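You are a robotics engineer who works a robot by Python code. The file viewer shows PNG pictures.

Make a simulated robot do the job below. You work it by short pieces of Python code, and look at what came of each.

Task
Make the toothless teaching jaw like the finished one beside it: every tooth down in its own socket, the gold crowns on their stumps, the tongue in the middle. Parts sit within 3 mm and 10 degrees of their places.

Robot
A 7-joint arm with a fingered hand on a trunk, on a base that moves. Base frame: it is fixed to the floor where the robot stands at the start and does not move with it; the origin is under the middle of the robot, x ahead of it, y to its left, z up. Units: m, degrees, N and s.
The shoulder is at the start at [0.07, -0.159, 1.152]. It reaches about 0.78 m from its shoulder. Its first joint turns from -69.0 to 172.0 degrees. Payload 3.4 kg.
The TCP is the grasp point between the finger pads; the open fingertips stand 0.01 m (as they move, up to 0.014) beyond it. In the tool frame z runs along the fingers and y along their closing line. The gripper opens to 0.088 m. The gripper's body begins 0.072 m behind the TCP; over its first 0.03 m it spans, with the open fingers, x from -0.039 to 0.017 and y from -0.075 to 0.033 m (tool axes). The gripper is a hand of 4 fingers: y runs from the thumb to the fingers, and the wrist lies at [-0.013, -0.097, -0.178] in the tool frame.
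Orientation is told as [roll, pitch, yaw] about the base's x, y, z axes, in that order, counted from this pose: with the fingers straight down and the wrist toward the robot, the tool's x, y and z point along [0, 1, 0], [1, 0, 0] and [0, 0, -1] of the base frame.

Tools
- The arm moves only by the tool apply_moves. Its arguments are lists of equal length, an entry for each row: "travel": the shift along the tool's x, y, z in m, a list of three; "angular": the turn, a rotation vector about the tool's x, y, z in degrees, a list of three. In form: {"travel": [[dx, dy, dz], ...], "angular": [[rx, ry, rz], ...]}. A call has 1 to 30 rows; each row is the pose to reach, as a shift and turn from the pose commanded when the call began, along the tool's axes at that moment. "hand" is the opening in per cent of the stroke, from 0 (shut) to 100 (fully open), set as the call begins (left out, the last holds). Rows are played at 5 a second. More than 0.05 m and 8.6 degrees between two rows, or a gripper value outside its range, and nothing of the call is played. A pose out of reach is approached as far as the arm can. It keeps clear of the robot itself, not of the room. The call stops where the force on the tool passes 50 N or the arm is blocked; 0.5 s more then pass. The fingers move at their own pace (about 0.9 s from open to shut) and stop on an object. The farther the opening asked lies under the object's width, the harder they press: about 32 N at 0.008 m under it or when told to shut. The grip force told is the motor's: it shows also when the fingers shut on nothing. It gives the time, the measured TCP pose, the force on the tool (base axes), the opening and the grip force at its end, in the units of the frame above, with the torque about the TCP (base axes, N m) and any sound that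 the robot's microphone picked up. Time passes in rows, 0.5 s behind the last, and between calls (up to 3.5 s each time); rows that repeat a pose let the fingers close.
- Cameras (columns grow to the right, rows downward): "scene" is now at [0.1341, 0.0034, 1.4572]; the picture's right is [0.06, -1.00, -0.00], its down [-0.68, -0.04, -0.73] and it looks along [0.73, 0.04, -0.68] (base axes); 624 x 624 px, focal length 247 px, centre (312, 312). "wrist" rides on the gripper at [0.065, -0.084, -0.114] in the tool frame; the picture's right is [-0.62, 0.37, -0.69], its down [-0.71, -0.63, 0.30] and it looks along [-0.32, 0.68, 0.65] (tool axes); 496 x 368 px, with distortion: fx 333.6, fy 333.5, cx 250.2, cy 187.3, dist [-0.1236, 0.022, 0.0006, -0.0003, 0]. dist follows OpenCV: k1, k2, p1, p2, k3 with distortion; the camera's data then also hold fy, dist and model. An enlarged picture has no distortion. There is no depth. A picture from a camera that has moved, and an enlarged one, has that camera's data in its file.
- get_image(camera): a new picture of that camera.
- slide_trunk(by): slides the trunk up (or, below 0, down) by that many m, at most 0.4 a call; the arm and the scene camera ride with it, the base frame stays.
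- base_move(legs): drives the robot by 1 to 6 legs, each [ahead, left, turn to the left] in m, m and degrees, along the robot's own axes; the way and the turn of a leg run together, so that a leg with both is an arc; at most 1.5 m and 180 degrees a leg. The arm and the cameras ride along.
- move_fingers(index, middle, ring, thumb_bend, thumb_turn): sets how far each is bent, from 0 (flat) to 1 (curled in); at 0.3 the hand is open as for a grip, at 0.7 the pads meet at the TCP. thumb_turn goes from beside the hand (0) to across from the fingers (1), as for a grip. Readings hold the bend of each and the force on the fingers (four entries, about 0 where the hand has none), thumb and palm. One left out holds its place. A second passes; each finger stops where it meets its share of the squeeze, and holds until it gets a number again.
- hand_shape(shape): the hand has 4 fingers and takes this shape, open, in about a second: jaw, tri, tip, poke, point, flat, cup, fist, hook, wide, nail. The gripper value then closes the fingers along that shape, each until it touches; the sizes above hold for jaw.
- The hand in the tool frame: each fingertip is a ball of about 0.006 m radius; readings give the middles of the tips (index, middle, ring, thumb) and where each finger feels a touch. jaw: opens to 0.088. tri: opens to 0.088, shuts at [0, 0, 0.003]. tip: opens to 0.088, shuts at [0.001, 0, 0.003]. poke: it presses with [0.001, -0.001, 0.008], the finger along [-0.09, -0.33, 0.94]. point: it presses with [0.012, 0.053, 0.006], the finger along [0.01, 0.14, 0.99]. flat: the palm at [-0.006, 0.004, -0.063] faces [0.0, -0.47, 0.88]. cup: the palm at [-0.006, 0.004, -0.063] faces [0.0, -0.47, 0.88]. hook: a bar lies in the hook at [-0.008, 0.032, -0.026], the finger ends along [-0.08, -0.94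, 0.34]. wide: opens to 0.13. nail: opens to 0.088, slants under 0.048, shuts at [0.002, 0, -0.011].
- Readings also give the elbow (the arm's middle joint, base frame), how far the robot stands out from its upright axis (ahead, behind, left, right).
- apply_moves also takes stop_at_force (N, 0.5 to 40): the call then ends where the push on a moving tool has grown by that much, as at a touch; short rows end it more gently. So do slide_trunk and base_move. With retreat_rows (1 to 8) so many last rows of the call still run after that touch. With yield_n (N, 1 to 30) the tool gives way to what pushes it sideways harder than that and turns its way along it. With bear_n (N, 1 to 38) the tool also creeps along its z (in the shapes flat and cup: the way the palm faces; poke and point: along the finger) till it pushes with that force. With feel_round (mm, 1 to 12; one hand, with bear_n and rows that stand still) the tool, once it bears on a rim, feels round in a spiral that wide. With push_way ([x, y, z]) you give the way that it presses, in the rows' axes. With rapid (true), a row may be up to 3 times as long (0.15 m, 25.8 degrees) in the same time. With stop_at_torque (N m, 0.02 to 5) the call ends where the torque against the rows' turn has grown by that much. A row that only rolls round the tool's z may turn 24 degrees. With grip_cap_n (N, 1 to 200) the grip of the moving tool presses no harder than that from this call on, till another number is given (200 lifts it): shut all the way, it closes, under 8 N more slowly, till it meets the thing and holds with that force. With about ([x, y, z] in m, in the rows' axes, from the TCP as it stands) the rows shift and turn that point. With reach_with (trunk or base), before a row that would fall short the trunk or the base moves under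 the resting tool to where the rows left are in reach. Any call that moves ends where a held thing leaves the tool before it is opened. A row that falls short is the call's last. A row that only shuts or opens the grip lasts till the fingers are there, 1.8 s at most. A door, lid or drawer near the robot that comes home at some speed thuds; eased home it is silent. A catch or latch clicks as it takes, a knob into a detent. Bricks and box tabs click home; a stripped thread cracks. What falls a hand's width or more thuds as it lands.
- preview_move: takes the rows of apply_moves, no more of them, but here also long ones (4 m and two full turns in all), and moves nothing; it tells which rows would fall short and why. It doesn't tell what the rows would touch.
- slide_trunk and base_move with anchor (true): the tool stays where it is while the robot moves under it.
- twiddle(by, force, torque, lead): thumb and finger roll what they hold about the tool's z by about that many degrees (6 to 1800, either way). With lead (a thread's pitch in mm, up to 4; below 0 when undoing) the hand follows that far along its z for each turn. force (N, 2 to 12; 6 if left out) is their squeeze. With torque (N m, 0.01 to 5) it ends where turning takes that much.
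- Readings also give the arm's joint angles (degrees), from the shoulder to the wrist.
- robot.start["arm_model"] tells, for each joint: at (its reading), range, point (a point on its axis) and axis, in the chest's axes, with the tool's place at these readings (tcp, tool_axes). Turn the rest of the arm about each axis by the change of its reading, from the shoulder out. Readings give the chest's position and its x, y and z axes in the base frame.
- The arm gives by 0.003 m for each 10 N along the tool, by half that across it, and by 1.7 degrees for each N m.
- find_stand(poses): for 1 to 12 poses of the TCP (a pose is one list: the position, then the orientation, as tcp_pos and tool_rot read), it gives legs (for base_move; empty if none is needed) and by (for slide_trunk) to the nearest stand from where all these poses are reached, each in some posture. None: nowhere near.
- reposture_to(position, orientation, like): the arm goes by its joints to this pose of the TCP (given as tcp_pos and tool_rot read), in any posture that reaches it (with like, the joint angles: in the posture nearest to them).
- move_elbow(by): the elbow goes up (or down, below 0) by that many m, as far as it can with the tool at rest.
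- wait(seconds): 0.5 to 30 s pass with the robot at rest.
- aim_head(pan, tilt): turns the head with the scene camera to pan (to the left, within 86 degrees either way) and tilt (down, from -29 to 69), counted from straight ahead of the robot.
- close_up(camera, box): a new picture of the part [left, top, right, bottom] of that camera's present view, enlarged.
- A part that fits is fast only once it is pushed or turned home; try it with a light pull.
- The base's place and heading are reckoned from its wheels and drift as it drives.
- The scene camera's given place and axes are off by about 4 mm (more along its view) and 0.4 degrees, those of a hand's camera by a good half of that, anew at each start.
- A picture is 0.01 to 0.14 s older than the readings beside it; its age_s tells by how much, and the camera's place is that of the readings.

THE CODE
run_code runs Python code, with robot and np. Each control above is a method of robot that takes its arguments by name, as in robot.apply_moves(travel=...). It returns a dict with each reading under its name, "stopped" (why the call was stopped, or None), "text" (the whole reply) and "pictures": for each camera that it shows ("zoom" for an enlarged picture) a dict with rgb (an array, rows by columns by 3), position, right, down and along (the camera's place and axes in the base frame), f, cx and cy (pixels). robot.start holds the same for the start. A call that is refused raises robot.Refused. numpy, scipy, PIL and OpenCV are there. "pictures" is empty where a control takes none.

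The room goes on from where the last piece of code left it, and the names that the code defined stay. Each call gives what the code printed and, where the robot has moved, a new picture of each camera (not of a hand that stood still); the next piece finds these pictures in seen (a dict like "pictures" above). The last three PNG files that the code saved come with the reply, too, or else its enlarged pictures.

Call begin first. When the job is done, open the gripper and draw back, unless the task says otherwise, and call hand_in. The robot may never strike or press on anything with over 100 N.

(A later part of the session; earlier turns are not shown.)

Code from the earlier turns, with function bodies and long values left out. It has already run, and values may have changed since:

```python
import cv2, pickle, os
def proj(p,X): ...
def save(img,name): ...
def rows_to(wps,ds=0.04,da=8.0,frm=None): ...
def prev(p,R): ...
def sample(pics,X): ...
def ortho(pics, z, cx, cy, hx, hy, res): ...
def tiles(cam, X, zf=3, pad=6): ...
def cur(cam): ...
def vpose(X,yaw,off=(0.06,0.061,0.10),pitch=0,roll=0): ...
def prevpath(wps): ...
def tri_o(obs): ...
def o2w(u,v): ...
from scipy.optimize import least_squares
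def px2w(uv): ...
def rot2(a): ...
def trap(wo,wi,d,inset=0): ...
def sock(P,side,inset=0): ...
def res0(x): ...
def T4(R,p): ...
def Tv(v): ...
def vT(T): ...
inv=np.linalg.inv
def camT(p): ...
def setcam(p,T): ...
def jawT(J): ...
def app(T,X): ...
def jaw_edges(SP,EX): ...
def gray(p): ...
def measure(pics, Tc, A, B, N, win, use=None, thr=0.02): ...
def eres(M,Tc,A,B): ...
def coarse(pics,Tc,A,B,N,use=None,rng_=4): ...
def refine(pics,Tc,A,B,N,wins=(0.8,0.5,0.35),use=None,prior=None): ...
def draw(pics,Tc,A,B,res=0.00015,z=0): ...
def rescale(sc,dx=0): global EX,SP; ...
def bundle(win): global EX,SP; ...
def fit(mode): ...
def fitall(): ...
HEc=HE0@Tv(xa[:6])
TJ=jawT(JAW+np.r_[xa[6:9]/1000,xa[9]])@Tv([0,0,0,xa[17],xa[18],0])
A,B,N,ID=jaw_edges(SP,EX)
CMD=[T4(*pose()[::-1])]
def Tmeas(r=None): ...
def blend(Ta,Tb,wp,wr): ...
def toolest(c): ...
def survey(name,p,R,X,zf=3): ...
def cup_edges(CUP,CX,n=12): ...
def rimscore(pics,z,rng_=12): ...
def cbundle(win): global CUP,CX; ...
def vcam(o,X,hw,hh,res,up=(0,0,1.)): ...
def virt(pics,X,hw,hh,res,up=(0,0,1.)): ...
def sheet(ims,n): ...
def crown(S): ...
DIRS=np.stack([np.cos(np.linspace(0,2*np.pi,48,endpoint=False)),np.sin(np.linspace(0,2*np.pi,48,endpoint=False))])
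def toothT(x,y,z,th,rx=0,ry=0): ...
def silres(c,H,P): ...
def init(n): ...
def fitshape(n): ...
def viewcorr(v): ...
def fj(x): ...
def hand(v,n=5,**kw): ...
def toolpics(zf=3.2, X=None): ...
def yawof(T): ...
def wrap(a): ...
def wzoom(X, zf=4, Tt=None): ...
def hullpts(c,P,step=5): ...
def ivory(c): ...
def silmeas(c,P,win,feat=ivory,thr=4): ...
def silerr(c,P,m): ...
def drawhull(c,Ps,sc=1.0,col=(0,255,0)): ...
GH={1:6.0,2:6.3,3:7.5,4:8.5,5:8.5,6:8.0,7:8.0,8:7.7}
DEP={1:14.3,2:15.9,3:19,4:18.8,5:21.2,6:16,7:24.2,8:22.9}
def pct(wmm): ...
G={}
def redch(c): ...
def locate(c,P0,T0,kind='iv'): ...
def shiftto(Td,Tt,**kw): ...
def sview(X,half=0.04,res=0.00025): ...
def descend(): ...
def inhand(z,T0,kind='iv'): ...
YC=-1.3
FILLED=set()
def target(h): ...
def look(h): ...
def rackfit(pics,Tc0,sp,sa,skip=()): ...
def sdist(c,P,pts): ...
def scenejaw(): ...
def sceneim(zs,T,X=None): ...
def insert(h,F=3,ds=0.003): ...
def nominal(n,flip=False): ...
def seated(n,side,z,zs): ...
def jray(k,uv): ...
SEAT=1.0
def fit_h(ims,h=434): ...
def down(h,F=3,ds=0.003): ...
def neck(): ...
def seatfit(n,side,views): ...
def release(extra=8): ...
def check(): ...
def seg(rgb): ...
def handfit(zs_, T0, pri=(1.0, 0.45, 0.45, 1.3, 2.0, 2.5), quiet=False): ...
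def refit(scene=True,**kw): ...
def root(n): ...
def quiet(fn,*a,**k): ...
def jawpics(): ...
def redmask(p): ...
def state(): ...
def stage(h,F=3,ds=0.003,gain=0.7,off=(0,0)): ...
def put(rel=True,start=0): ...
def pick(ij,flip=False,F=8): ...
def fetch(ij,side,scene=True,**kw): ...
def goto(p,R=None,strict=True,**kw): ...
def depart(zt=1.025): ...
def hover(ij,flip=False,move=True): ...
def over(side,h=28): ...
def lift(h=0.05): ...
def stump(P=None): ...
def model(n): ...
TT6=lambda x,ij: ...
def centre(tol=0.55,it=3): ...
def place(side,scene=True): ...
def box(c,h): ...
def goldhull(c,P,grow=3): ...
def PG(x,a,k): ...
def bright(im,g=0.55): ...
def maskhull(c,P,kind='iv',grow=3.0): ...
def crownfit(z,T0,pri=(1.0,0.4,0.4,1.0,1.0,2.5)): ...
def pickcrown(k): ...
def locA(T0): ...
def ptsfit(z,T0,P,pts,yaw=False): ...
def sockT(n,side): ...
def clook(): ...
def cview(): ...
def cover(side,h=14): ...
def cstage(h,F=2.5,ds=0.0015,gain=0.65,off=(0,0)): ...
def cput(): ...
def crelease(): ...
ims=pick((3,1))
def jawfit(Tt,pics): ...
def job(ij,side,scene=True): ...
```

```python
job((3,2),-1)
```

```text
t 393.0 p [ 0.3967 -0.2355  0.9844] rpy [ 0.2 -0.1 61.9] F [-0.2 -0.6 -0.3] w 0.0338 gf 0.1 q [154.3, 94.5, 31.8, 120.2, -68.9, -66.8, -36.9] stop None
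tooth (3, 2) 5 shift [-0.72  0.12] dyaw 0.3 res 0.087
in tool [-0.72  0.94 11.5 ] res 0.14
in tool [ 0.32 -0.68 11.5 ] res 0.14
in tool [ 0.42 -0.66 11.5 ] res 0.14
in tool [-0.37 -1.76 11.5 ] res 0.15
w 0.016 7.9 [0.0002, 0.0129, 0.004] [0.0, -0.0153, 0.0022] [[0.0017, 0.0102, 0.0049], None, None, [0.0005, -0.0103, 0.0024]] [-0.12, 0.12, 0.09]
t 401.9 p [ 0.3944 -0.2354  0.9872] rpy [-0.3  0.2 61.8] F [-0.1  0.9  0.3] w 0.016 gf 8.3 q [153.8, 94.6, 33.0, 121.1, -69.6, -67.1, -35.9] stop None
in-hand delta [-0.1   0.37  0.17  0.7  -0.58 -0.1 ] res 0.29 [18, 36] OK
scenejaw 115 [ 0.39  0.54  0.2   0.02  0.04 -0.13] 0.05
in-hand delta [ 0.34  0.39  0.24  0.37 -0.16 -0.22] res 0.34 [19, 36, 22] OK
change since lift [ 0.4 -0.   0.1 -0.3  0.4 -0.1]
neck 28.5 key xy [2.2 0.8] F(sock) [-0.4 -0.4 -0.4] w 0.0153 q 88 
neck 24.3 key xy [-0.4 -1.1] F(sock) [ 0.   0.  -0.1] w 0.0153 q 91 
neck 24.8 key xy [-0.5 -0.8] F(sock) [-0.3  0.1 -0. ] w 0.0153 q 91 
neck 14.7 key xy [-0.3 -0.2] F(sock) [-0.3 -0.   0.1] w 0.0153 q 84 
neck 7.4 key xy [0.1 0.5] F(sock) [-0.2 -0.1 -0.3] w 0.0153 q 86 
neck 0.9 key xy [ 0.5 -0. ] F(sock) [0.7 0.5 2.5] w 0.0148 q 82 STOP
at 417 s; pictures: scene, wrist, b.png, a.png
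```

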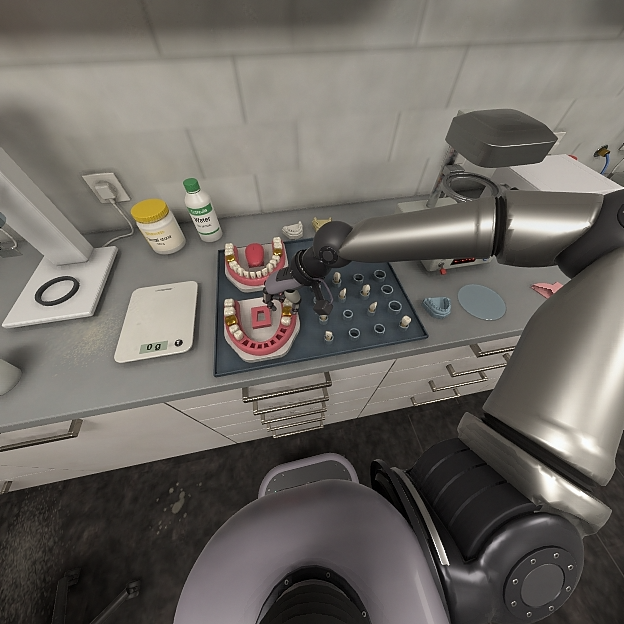

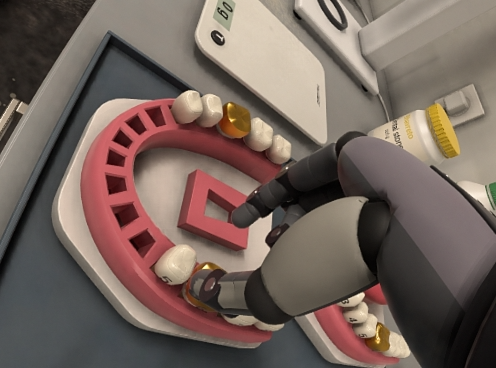

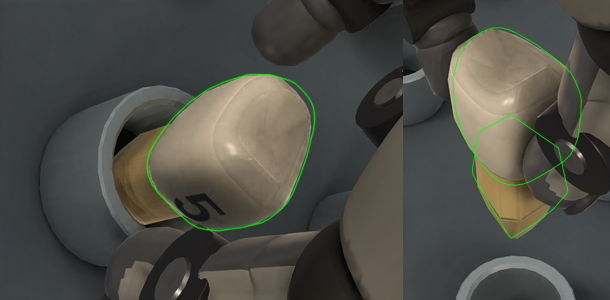

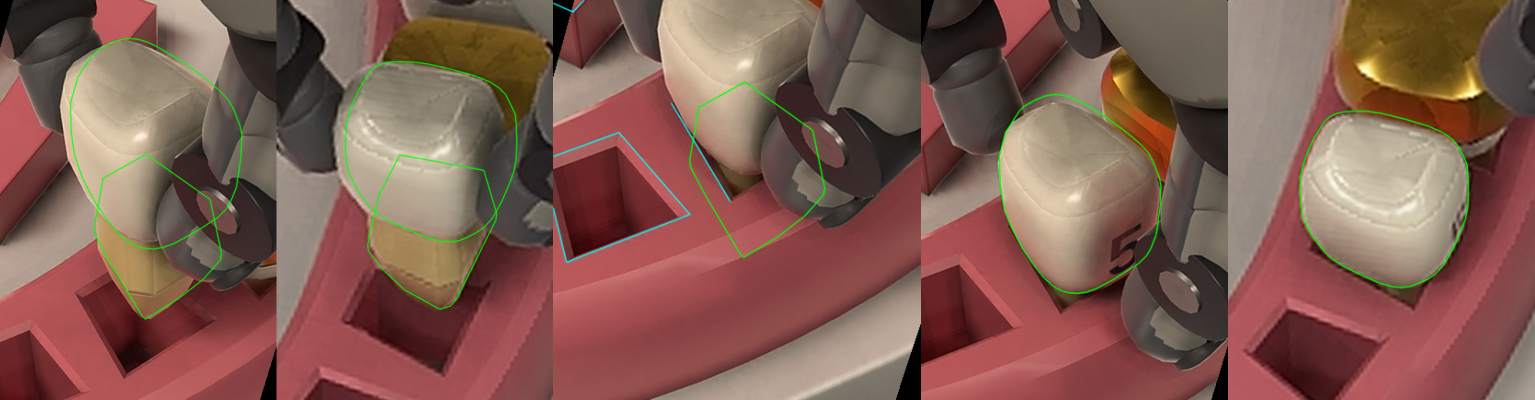

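```python
job((3,3),-1)
```

```text
t 420.3 p [ 0.3954 -0.299   0.9872] rpy [-0.   0.1 23.5] F [0.3 0.5 0.3] w 0.0294 gf 0.0 q [147.7, 110.8, 47.5, 127.4, -96.0, -74.0, -0.7] stop None
tooth (3, 3) 4 shift [-1.36 -0.1 ] dyaw -0.1 res 0.104
in tool [-1.85 -0.36 11.5 ] res 0.12
in tool [-0.62 -0.03 11.5 ] res 0.11
in tool [-0.29 -0.51 11.5 ] res 0.1
in tool [-0.8 -1.6 11.5] res 0.09
w 0.013 3.7 [0.0, 0.0115, 0.004] [0.0006, -0.0153, 0.0024] [[0.0015, 0.0081, 0.0036], None, None, [0.001, -0.01, 0.0021]] [0.03, 0.02, 0.09]
t 428.8 p [ 0.3971 -0.2969  0.9865] rpy [ 0.   0.  23.5] F [ 0.2  0.  -0.1] w 0.0131 gf 3.6 q [145.9, 110.1, 48.6, 127.3, -95.7, -72.9, -0.6] stop None
in-hand delta [ 0.17  0.46  0.2   0.48 -0.51 -0.37] res 0.37 [18, 34] OK
scenejaw 104 [ 0.46  0.42  0.2   0.01  0.04 -0.13] 0.05
in-hand delta [ 0.6   0.37  0.15  0.5  -0.81  0.1 ] res 0.38 [18, 34, 21] OK
change since lift [ 0.5 -0.1 -0.1  0.  -0.3  0.5]
neck 28.0 key xy [ 1.1 -0.2] F(sock) [-0.   0.1 -0.4] w 0.0116 q 73 
neck 24.0 key xy [ 0.4 -0.1] F(sock) [ 0.1  0.1 -0. ] w 0.0145 q 78 
neck 16.9 key xy [-0.1 -0.1] F(sock) [-0.2  0.1  0.1] w 0.0146 q 75 
neck 5.9 key xy [ 0.4 -0.3] F(sock) [-0.7  0.3  0.2] w 0.015 q 79 
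neck 0.0 key xy [-0.1  0.1] F(sock) [0.1 0.8 0.8] w 0.0153 q 70
at 443 s; pictures: scene, wrist, b.png, a.png
```

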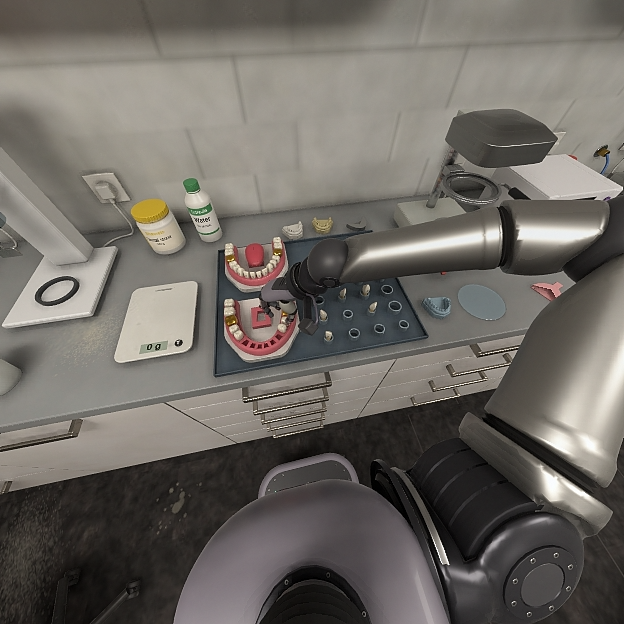

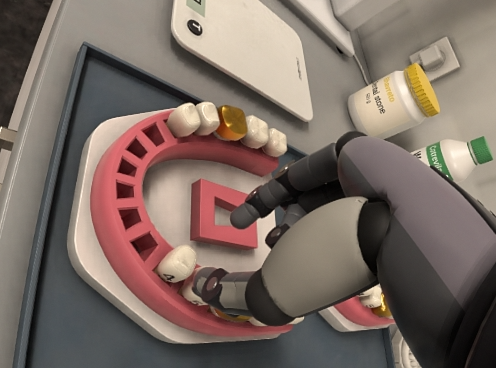

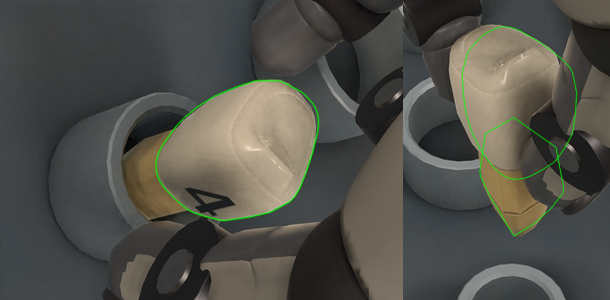

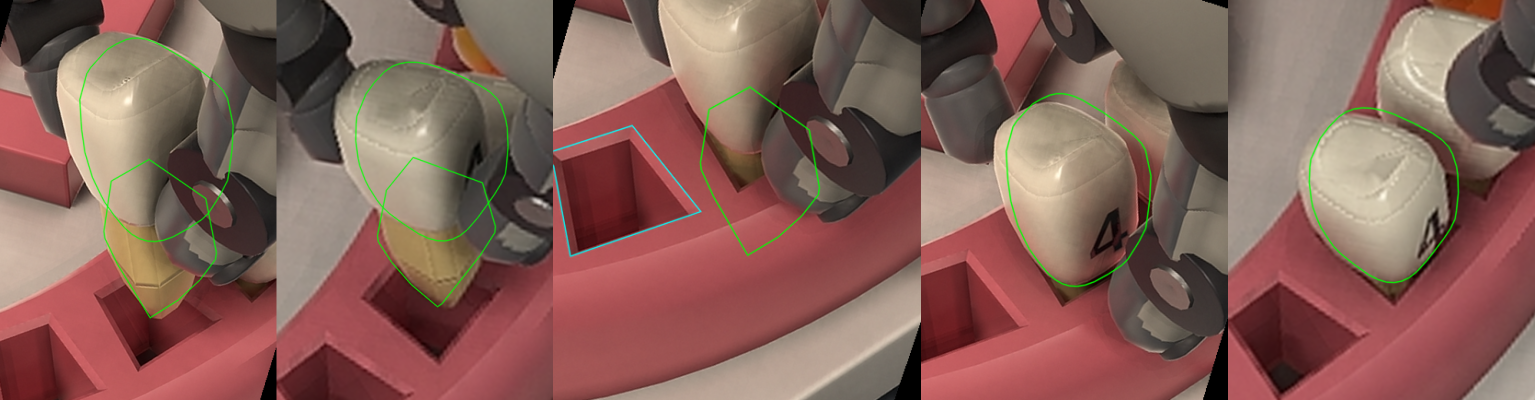

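```python
def handfit(zs_,T0,pri=(1.2,0.6,0.6,3.0,5.0,4.0)):
    n=G['n'];zs_=zs_ if isinstance(zs_,list) else [setcam(zs_,HEc)];Pc,Pr=model(n),root(n)
    piv=T4(np.eye(3),[0,0,GH[n]/1000]);TT=lambda v:T0@piv@Tv(v)@inv(piv);d=np.zeros(6)
    for g in(4.0,2.0,1.2):
        T=TT(d);obs=[]
        for vi,z in enumerate(zs_):
            k=z['f']/np.linalg.norm(z['position'])/1000
            th=proj(z,np.array([[0.0005,-DEP[n]/2000-0.0065,0.002],[0.0005,-DEP[n]/2000-0.017,-0.012],[0.0,-DEP[n]/2000-0.022,-0.025]]))
            def free(P):
                uv=proj(z,P);i=(uv@DIRS).argmax(0);return np.linalg.norm(uv[i][:,None]-th[None],axis=2).min(1)>9.5*k,i
            uc,_=free(app(T,Pc));ur,ir=free(app(T,Pr));ur&=ir>=4
            hull=cv2.convexHull(proj(z,app(T,Pc)).astype(np.float32));uvr=proj(z,app(T,Pr))
            ur&=np.array([cv2.pointPolygonTest(hull,tuple(map(float,uvr[i])),True)<-0.5*k for i in ir])
            try: obs.append((z,maskhull(z,app(T,Pr),'tan',g),Pr,ur,(1.0 if vi==0 else 0.6)*np.where(ir<12,1,0.6)[ur]))
            except Exception: pass
            if vi==0:
                try: obs.append((z,maskhull(z,app(T,Pc),'iv' if n!=6 else 'both',g),Pc,uc,0.8))
                except Exception: pass
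        rb=lambda e:np.arctan(e/g*2.5)*g/2.5
        f=lambda v:np.r_[np.concatenate([rb(silres(z,H,app(TT(v),P))[u]-0.2)*w for z,H,P,u,w in obs])/0.5,v/np.array(pri)]
        s=least_squares(f,d);d=s.x
    T=TT(d);G['ok']=np.abs(d[:3]).max()<2.5 and np.abs(d[3:]).max()<12;G['d']=d
    print('in-hand delta',d.round(2),'res',np.median(np.abs(s.fun)).round(2),[int(o[3].sum()) for o in obs],'OK' if G['ok'] else 'BAD')
    ims=[]
    for z in zs_:
        v=virt([z],[0,0,0.009],0.018,0.028,0.0001,up=(0,0,-1.));ims.append(drawhull(v,[app(T,Pc),app(T,Pr)]))
    return T,np.hstack(ims)
T_a,ia=handfit(G['zh'],G['T0']);T_b,ib=handfit(G['views'],G['T0'])
v=virt([G['views'][1]],[0,0,0.009],0.018,0.028,0.0001,up=(0,0,-1.))
save(np.hstack([ia,drawhull(v,[app(T_a,model(4)),app(T_a,root(4))]),ib]),'a')
```

```text
in-hand delta [-1.48 -0.03  0.43  1.84 -3.76  2.44] res 0.4 [18, 36] OK
in-hand delta [-0.8   0.23  0.55  0.59 -4.35  1.59] res 0.41 [18, 35, 19] OK
at 443 s; pictures: a.png
```

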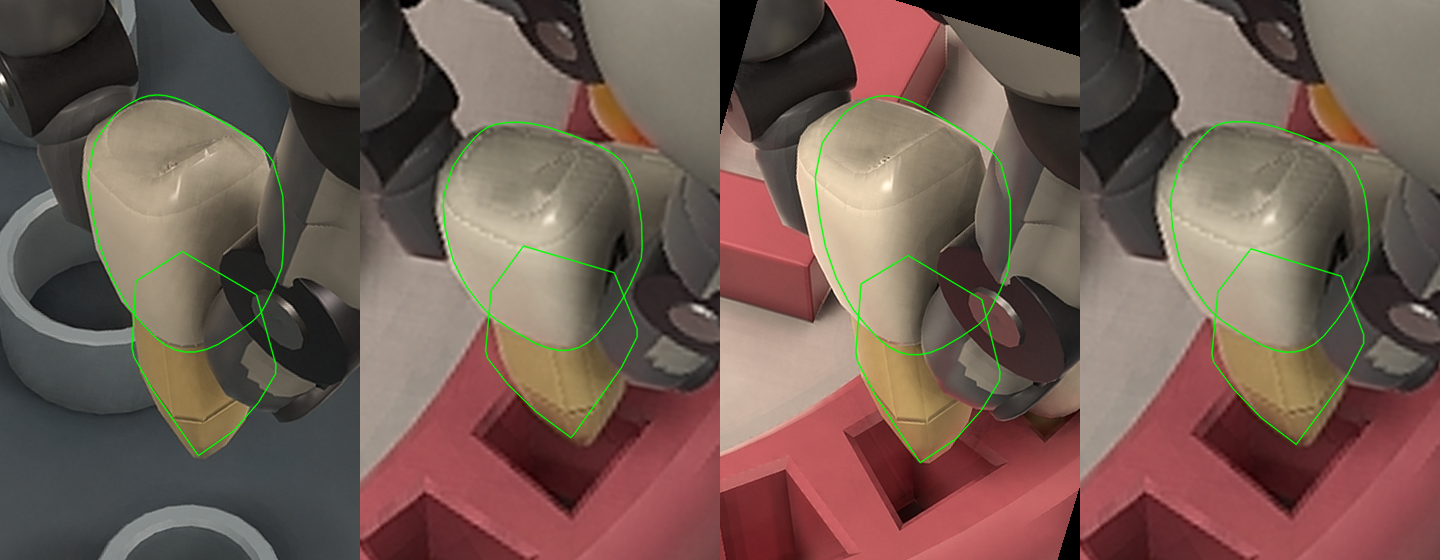

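```python
def green(c):
    if 'gr' not in c: c['gr']=40*np.log(cv2.GaussianBlur(c['rgb'][...,1].astype(np.float32),(0,0),0.6)+15)
    return c['gr']
def seatfit(n,side,views,wins=(2.5,1.5,0.8,0.5),T0=None):
    T0=sockT(n,side)@Tv([0,0,SEAT if n!=9 else 0,0,0,0]) if T0 is None else T0;P=model(n);d=np.zeros(6)
    for w in wins:
        ms=[silmeas(c,app(T0@Tv(d),P),w,green,thr=2.5) for c in views]
        def f(v):
            T=T0@Tv(v);key=app(Tv(v),[[0,0,-.0115]])[0]*1000
            e=np.concatenate([silerr(c,app(T,P),m)-0.1 for c,m in zip(views,ms)]);e=np.sign(e)*np.sqrt(np.log1p((e/w*3)**2))*w/3
            return np.r_[e/0.4,key[:2]/0.4,v[2]/3,v[3:5]/6,v[5]/4]
        s=least_squares(f,d);d=s.x
    return d,T0@Tv(d)
d,T=seatfit(4,-1,[G['zr'],G['zs']]);print(d.round(1))
save(np.hstack([drawhull(virt([c],T[:3,3]+[0,0,.008],0.02,0.022,0.0001),[app(T,model(4))]) for c in(G['zr'],G['zs'])]),'a')
```

```text
[-0.2 -0.5  0.4  4.8 -1.6  0.9]
at 443 s; pictures: a.png
```

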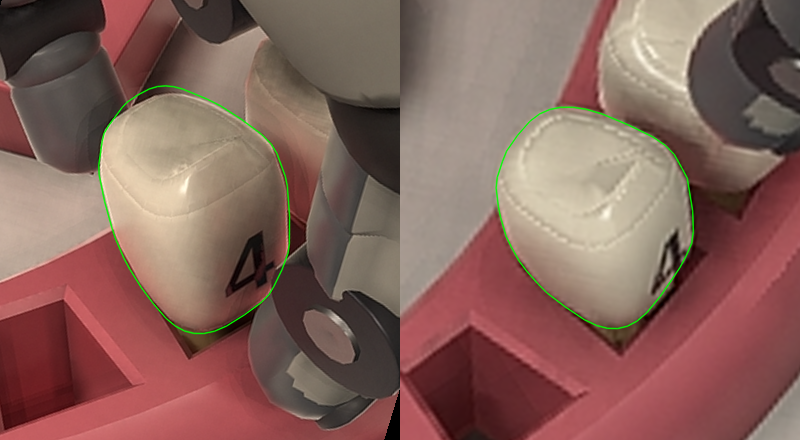

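```python
def straighten(n,side,T):
    G.clear();G.update(n=n,side=side,Th=nominal(n));Td=T@inv(G['Th']);FILLED.discard(n*side)
    up=Td[:3,3]+[0,0,0.04];pc=CMD[0][:3,3]
    via=depart()+[(np.r_[up[:2],1.02],Td[:3,:3])] if np.linalg.norm(pc[:2]-up[:2])>0.02 else []
    goto(up,Td[:3,:3],via=via,hand=pct(DEP[n]+10),hold=2);quiet(look,0)
    r=shiftto(Td,G['Tt'],ds=0.005,hold=2,stop_at_force=2.5);quiet(look,0);print('at grasp',vT(inv(Td)@G['Tt']).round(1),r['stopped'])
    G['Th']=inv(G['Tt'])@T
    r=hand(0,n=8,grip_cap_n=6);print(r['grip_width'],r['grip_force'],r['mean force'])
    G['Th'][1,3]=YC/1000
    im,s_=stage(1.6,ds=0.0008,gain=1);im,s_=stage(0,ds=0.0008,gain=0.5)
    return quiet(release)
ims=straighten(4,-1,T);print(seatfit(4,-1,[G['zr'],G['zs']])[0].round(1));save(fit_h(ims),'a')
```

```text
at grasp [ 0.3  0.3 -0.9  0.1 -0.   0.1] None
0.0143 6.3 [0.1, 0.04, 0.03]
neck 1.2 key xy [-0.2  0.5] F(sock) [ 0.  -0.1  0.1] w 0.0144 q 74 
neck 0.8 key xy [0.1 0.3] F(sock) [-1.  -0.3  0.9] w 0.0144 q 75 
[ 0.3 -0.2 -0.3  1.1  0.9  1.8]
at 455 s; pictures: scene, wrist, a.png
```

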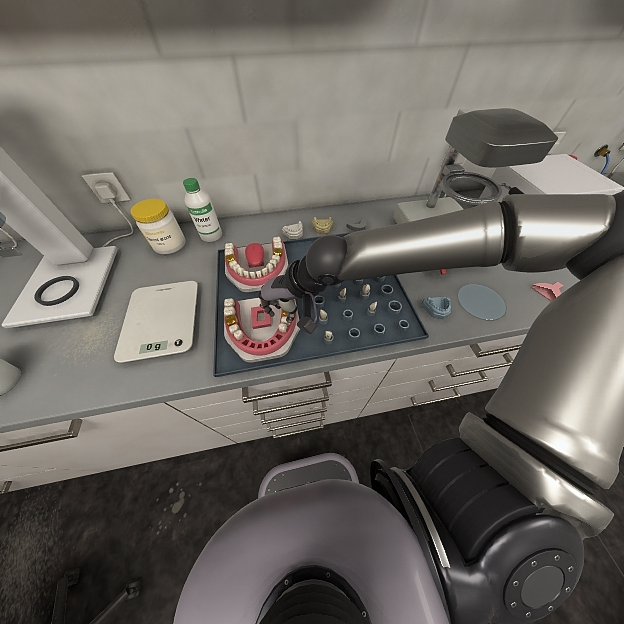

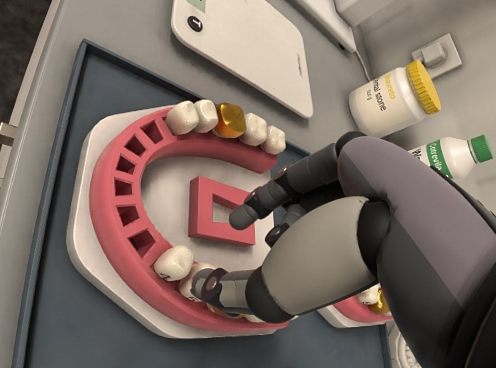

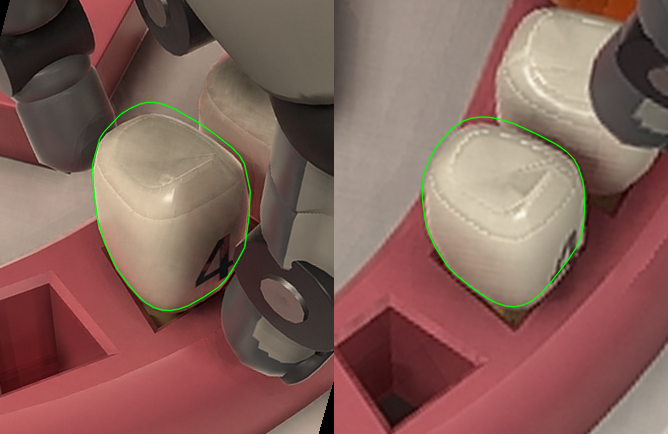

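```python
def centre(tol=None,it=7):
    kind='iv' if G['n']!=6 else 'both';T0=inv(G['Td'])@G['T'];log=[];prev_=None;it=7
    for k in range(it):
        z=toolpics(4);T2,e,im=inhand(z,T0,kind);d=T2[:3,3]*1000-[0.15,YC,0];log.append(tuple((T2[:2,3]*1000).round(1).tolist()))
        G['Th0']=T2;G['zpre']=z
        if (abs(d[0])<0.33 and abs(d[1])<0.6) or k==it-1 or np.abs(d[:2]).max()>4 or e>0.4: break
        d=np.where(np.abs(d)>0.25,d*0.6,0)
        C=CMD[0]@Tv([d[0],d[1],0,0,0,0]);goto(C[:3,3],C[:3,:3],track=False,hold=2)
    print('centre',log,'res',round(e,2));return im
def fetch(ij,side,scene=True):
    ims=pick(ij);save(fit_h(ims),'a');assert G['ok'];G['Th1']=G['Th'].copy()
    quiet(over,side);state();save(fit_h(ims+[refit(scene)],480),'a')
fetch((0,1),1)
```

```text
t 459.0 p [ 0.5637 -0.1765  0.9841] rpy [  0.    0.2 -44.4] F [-0.   0.2 -0.3] w 0.0297 gf 0.0 q [133.9, 26.2, 32.4, 99.2, -92.8, -61.5, 107.5] stop None
tooth (0, 1) 3 shift [-0.5   0.11] dyaw -0.6 res 0.056
centre [(-0.7, 0.6), (-0.2, -0.7), (1.0, -0.3), (0.9, -0.5), (0.3, -1.3)] res 0.18
w 0.0136 8.5 [-0.0001, 0.0121, 0.0031] [-0.0001, -0.0143, 0.0032] [[0.0005, 0.009, 0.0031], None, None, [-0.0003, -0.0101, 0.0015]] [0.14, -0.2, 0.15]
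t 468.5 p [ 0.5623 -0.1775  0.9877] rpy [  0.1   0.3 -44.4] F [-0.6 -0.6 -0.3] w 0.0124 gf 8.5 q [134.2, 26.5, 32.6, 99.4, -92.7, -61.9, 107.1] stop None
in-hand delta [-0.67  0.28  0.35  1.3   2.79 -0.43] res 0.31 [19, 39] OK
neck 28.5 key xy [-0.1  1.6] F(sock) [ 0.3 -0.1 -0.4] w 0.0127 q 22 
scenejaw 90 [ 0.5   0.43 -0.02 -0.01  0.04 -0.1 ] 0.05
in-hand delta [-0.72 -0.86 -0.31  4.15  2.84 -3.21] res 0.49 [18, 39, 22] OK
at 473 s; pictures: scene, wrist, a.png
```

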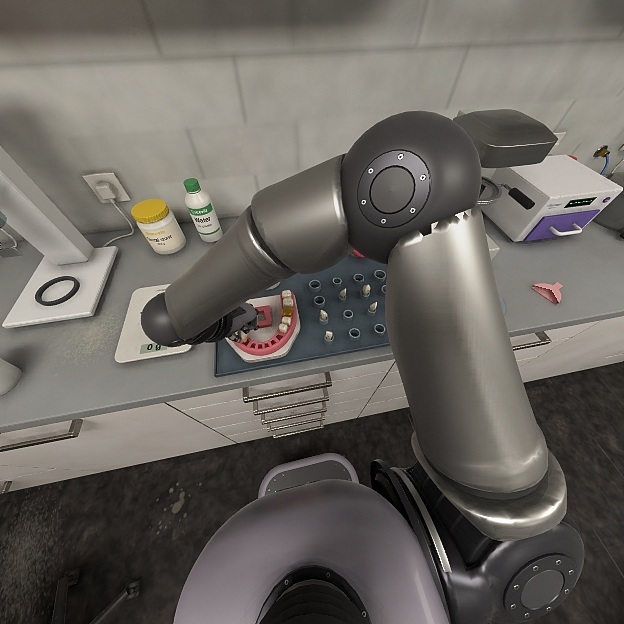

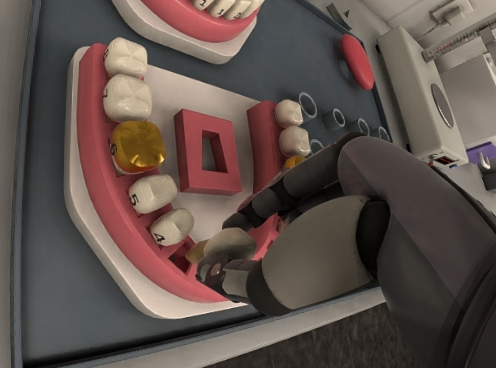

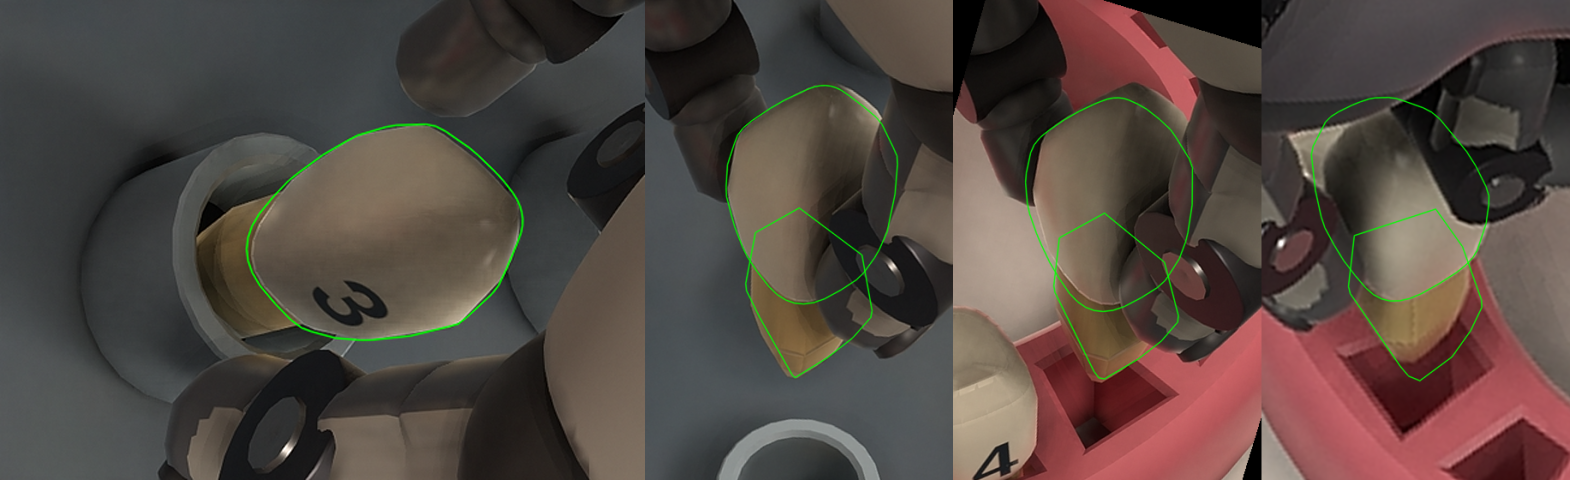

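```python
def ov(T):
    return np.hstack([drawhull(virt([z],[0,0,0.009],0.018,0.028,0.0001,up=(0,0,-1.)),[app(T,model(G['n'])),app(T,root(G['n']))]) for z in G['views']])
def finish(w=0.75):
    G['Th']=blend(G['T0'],G['Th1'],w,w);im=ov(G['Th']);ims=put()
    if G['n']*G['side'] in FILLED: print('seat',seatfit(G['n'],G['side'],[G['zr'],G['zs']])[0].round(1))
    save(fit_h([im]+ims[-3:],400),'a')
finish()
```

```text
neck 28.5 key xy [0.3 1.4] F(sock) [ 0.3 -0.1 -0.4] w 0.0127 q 22 
neck 24.6 key xy [ 0.9 -0.2] F(sock) [-0.2  0.3 -0.2] w 0.0127 q 18 
neck 14.8 key xy [-1.  -0.4] F(sock) [-0.  -0.1 -0.1] w 0.0127 q 15 
neck 7.8 key xy [-0.1 -0.3] F(sock) [ 0.7  0.4 -0.2] w 0.0126 q 15 
neck 1.1 key xy [0.2 0.3] F(sock) [-0.4  0.4  3.7] w 0.0125 q 16 STOP
seat [ 0.1 -0.4 -0.4 -0.  -0.5  0.5]
at 483 s; pictures: scene, wrist, a.png
```

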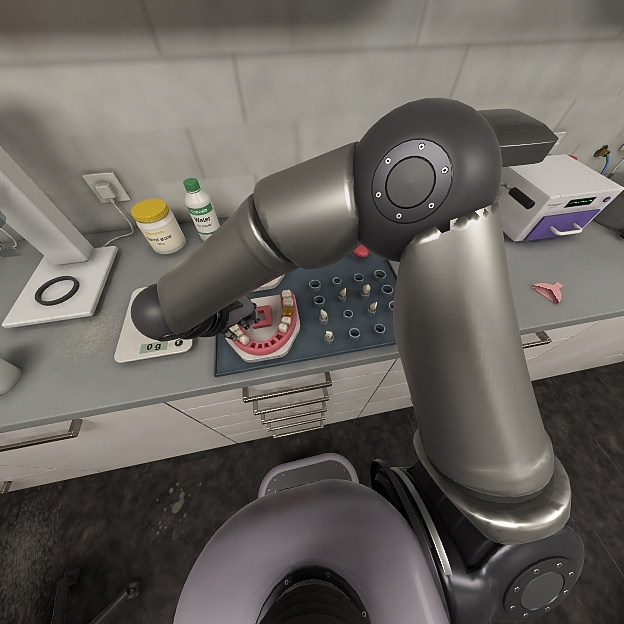

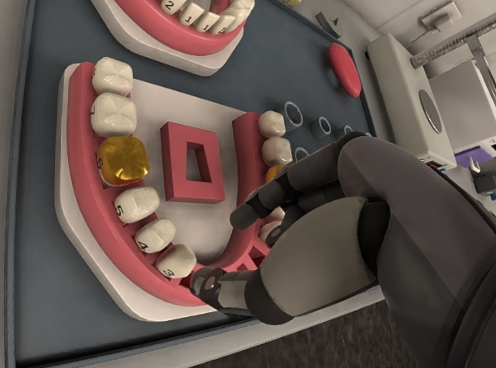

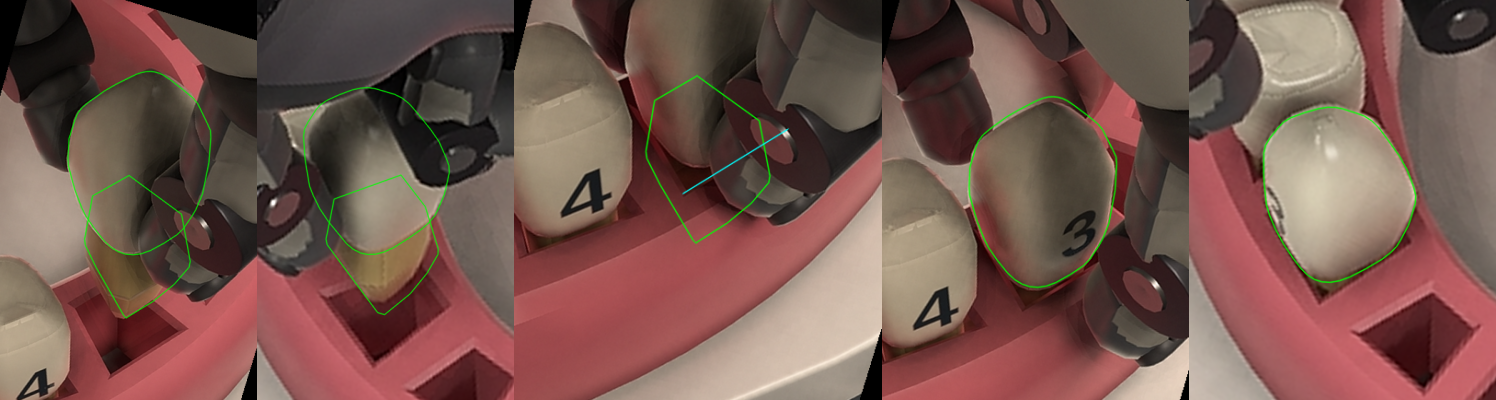

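```python
def fetch(ij,side):
    ims=pick(ij);save(fit_h(ims),'a');assert G['ok'];G['Th1']=G['Th'].copy()
    quiet(over,side);state();quiet(refit);print('two-view',G['d'].round(1));G['Th2']=G['Th'];G['Th']=G['Th1'];save(fit_h(ims+[ov(G['Th1'])],480),'a')
fetch((1,2),-1)
```

```text
t 486.4 p [ 0.5037 -0.2404  0.9858] rpy [0.2 0.  5.3] F [ 0.1  0.5 -0.3] w 0.0327 gf 0.1 q [151.3, 61.3, 20.8, 116.0, -98.6, -40.1, 46.1] stop None
tooth (1, 2) 3 shift [-0.57  0.55] dyaw -1.2 res 0.074
centre [(-2.0, -1.5), (-1.4, -1.1), (0.2, -0.9)] res 0.07
w 0.0125 8.2 [-0.0007, 0.0105, 0.0026] [-0.0001, -0.0154, 0.0022] [[0.0016, 0.0085, 0.0026], None, None, [0.001, -0.0104, 0.0021]] [0.05, 0.0, 0.1]
t 495.0 p [ 0.507  -0.2378  0.9858] rpy [-0.2 -0.1  5.3] F [ 0.   0.  -0.2] w 0.0125 gf 7.6 q [150.9, 60.3, 21.0, 115.8, -99.1, -39.7, 47.1] stop None
in-hand delta [-1.01 -0.1   0.36  0.92  2.69 -0.12] res 0.4 [19, 39] OK
neck 27.8 key xy [ 0.8 -0.3] F(sock) [-0.4  0.1 -0.4] w 0.0124 q 65 
two-view [-1.3 -0.2  0.2  2.1  1.9 -1.4]
at 499 s; pictures: scene, wrist, a.png
```

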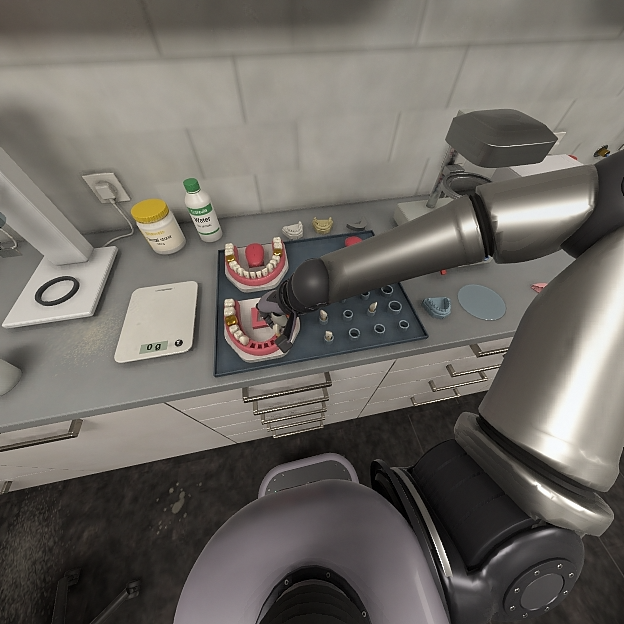

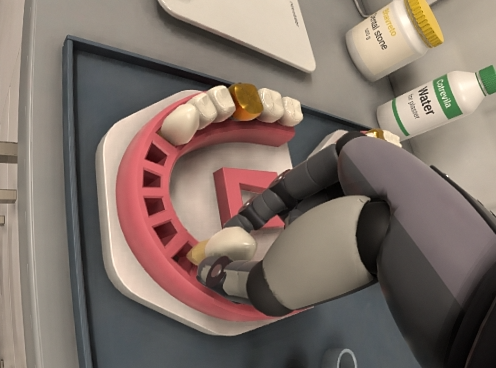

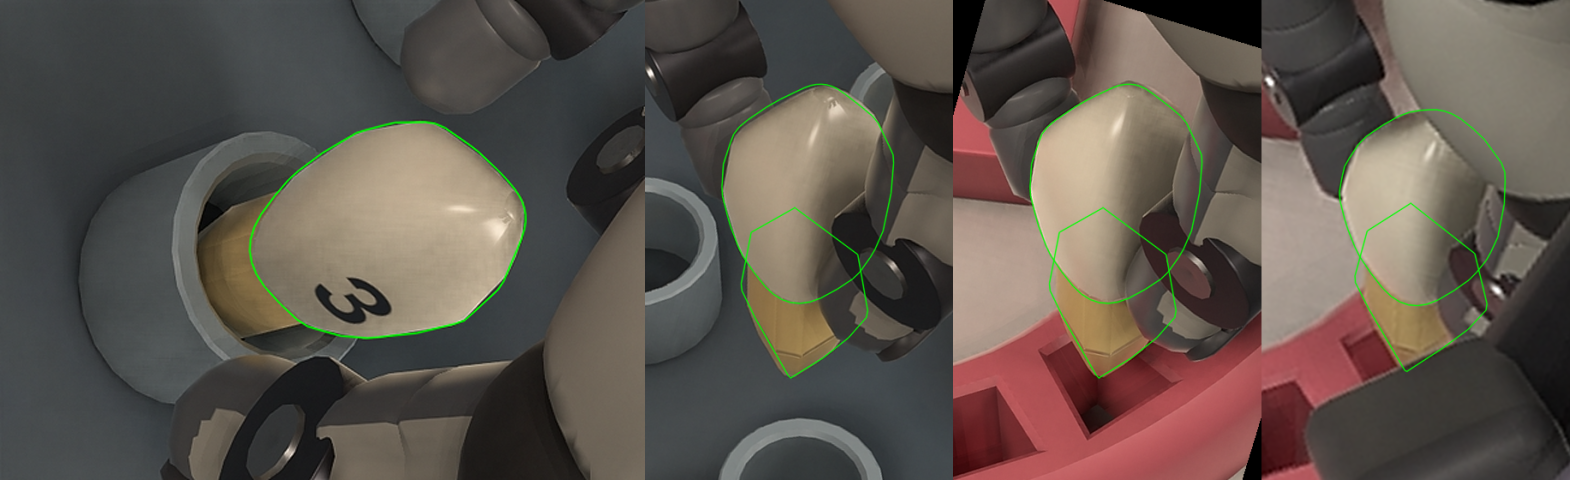

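```python
finish(0.7)
```

```text
neck 27.7 key xy [ 1.3 -0.4] F(sock) [-0.4  0.1 -0.4] w 0.0124 q 65 
neck 25.0 key xy [0.2 0.4] F(sock) [-0.4  0.1  0. ] w 0.0139 q 57 
neck 16.4 key xy [0.1 0.3] F(sock) [ 0.4 -0.  -0.1] w 0.0143 q 58 
neck 6.5 key xy [-0.3  0.1] F(sock) [ 0.3  0.5 -0. ] w 0.0142 q 51 
neck 1.5 key xy [-0.3 -0.3] F(sock) [-0.7  1.3  0.1] w 0.0136 q 48 STOP
seat [-0.  -0.5  0.4  3.  -0.2 -0.7]
at 509 s; pictures: scene, wrist, a.png
```

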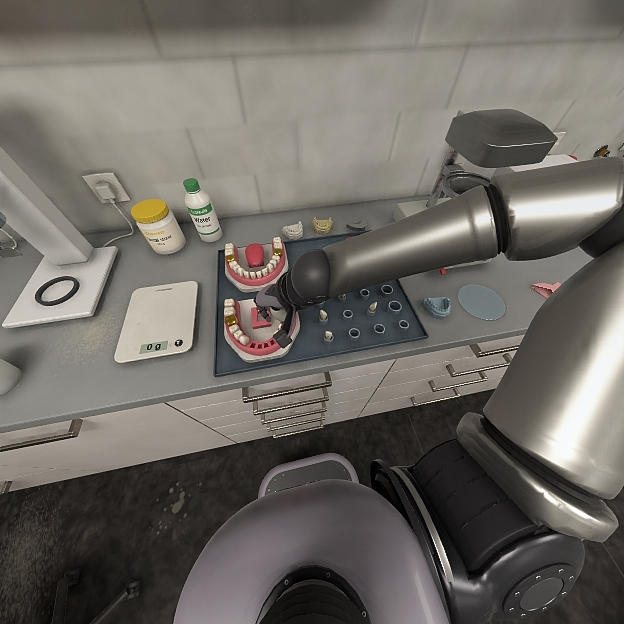

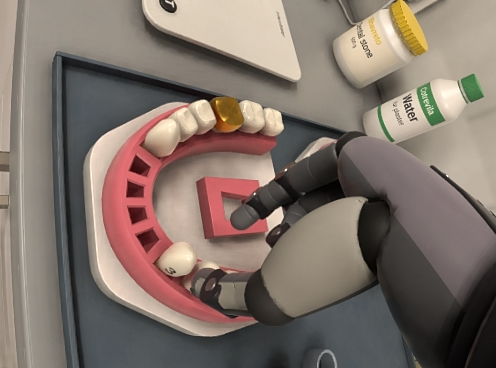

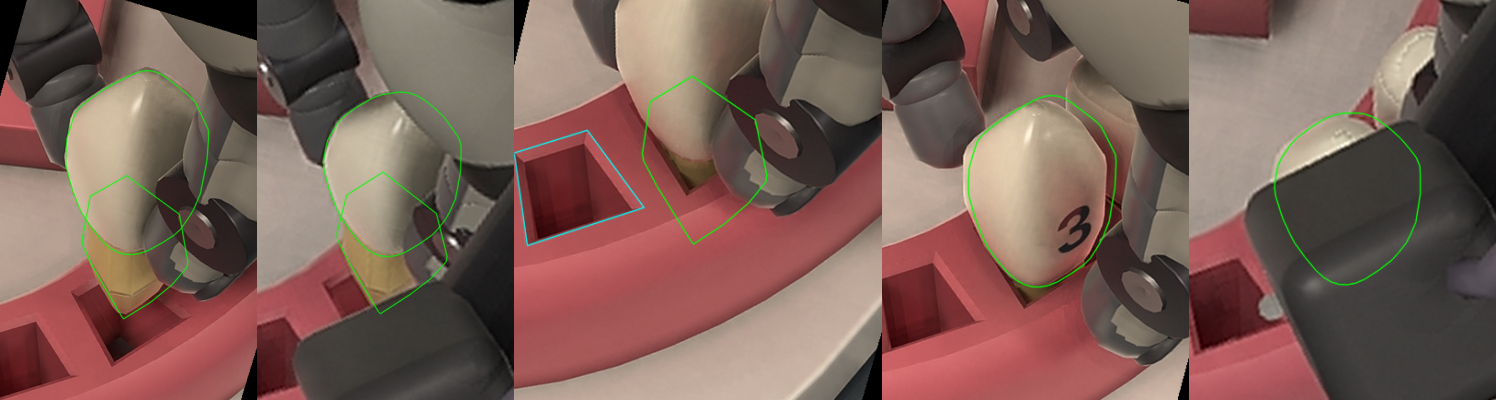

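```python
zr3=G['zr']
ims=pick((2,0));G['Th1']=G['Th'].copy()
zs,v=sview(CMD[0][:3,3]+[0,0,-0.01],0.028,0.00012)
zj=quiet(scenejaw);d,T=seatfit(3,-1,[zr3,zj]);print('R3',d.round(1))
save(fit_h(ims+[v['rgb'],drawhull(virt([zj],T[:3,3]+[0,0,.008],0.02,0.026,0.00012),[app(T,model(3))])],480),'a')
```

```text
t 512.6 p [ 0.4528 -0.1148  0.9841] rpy [  0.    0.  -70.7] F [ 0.7  0.5 -0.4] w 0.0281 gf 0.1 q [144.8, 8.1, 31.2, 114.0, -69.3, -68.4, 140.4] stop None
tooth (2, 0) 2 shift [-0.53  0.61] dyaw -0.2 res 0.098
centre [(1.1, 0.5), (1.0, -0.3), (-1.1, -0.4), (0.5, -0.5), (-0.2, -1.1)] res 0.09
w 0.009 8.4 [0.0013, 0.0098, 0.0036] [0.0003, -0.0135, 0.0022] [[0.0003, 0.0049, 0.0029], None, None, [0.0001, -0.0095, 0.0027]] [0.18, -0.12, -0.09]
t 522.4 p [ 0.4528 -0.1138  0.9852] rpy [  0.   -0.2 -70.5] F [0.4 0.  0.4] w 0.009 gf 8.1 q [145.0, 8.2, 31.3, 113.8, -69.1, -68.6, 140.0] stop None
in-hand delta [ 1.23  0.16 -0.34  3.98  5.16 -1.98] res 0.29 [17, 34] OK
R3 [-0.  -0.5  0.4  3.  -0.3 -0.3]
at 522 s; pictures: scene, wrist, a.png
```

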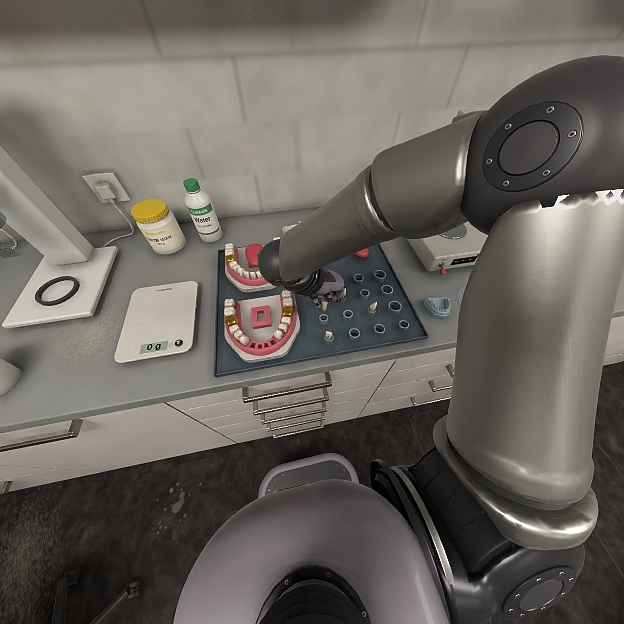

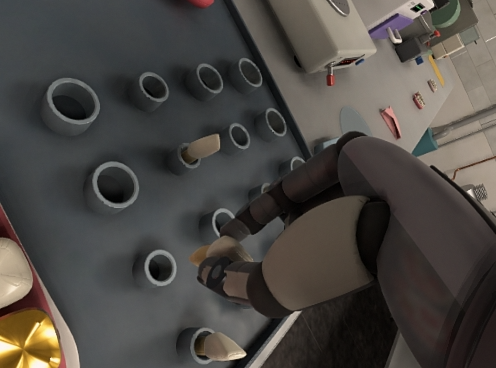

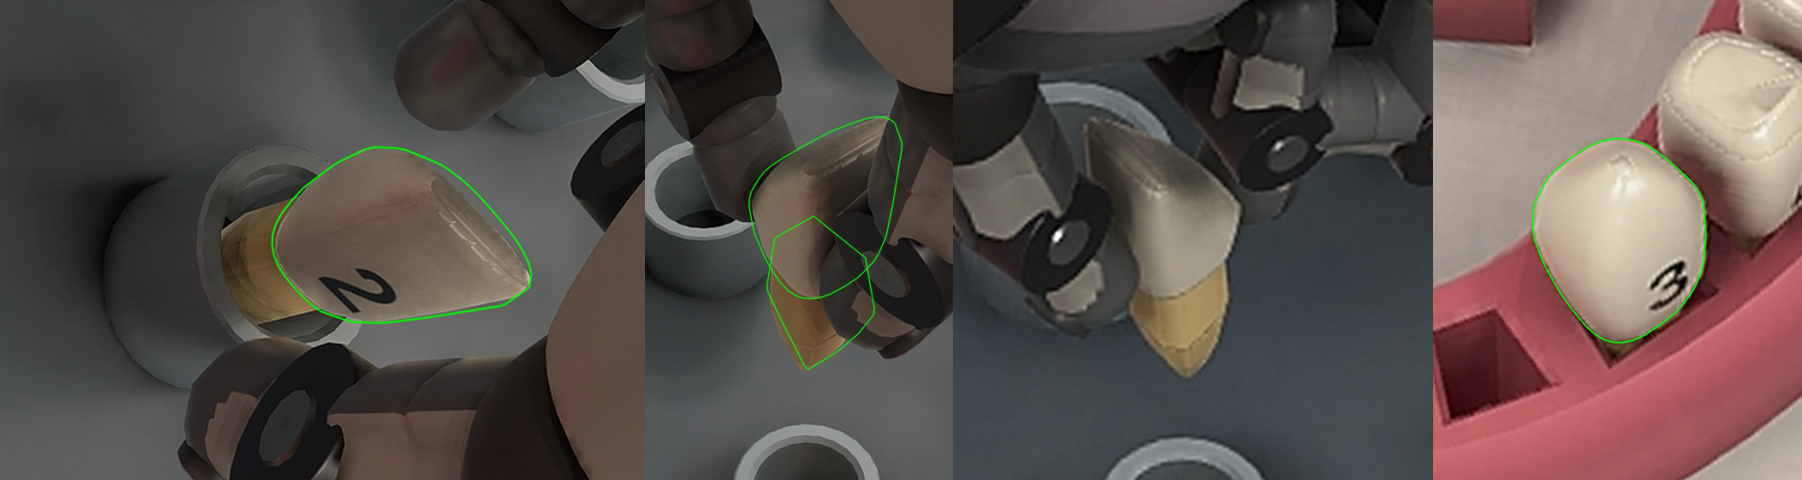

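```python
def twoview():
    zj=quiet(scenejaw);zs,_=sview(CMD[0][:3,3]+[0,0,-0.01]);zw=toolpics(4,np.array([0,0,0.011]));Tt=toolest(zw)
    G['views']=[setcam(zw,HEc),setcam(zs,inv(Tt)@camT(zj))]
    G['vv']=[virt([z],[0,0,0.009],0.018,0.028,0.00008,up=(0,0,-1.)) for z in G['views']]
def ov2(T): return np.hstack([bright(drawhull(v,[app(T,model(G['n'])),app(T,root(G['n']))]),.7) for v in G['vv']])
twoview();save(ov2(G['Th1']),'a')
```

```text
at 522 s; pictures: a.png
```

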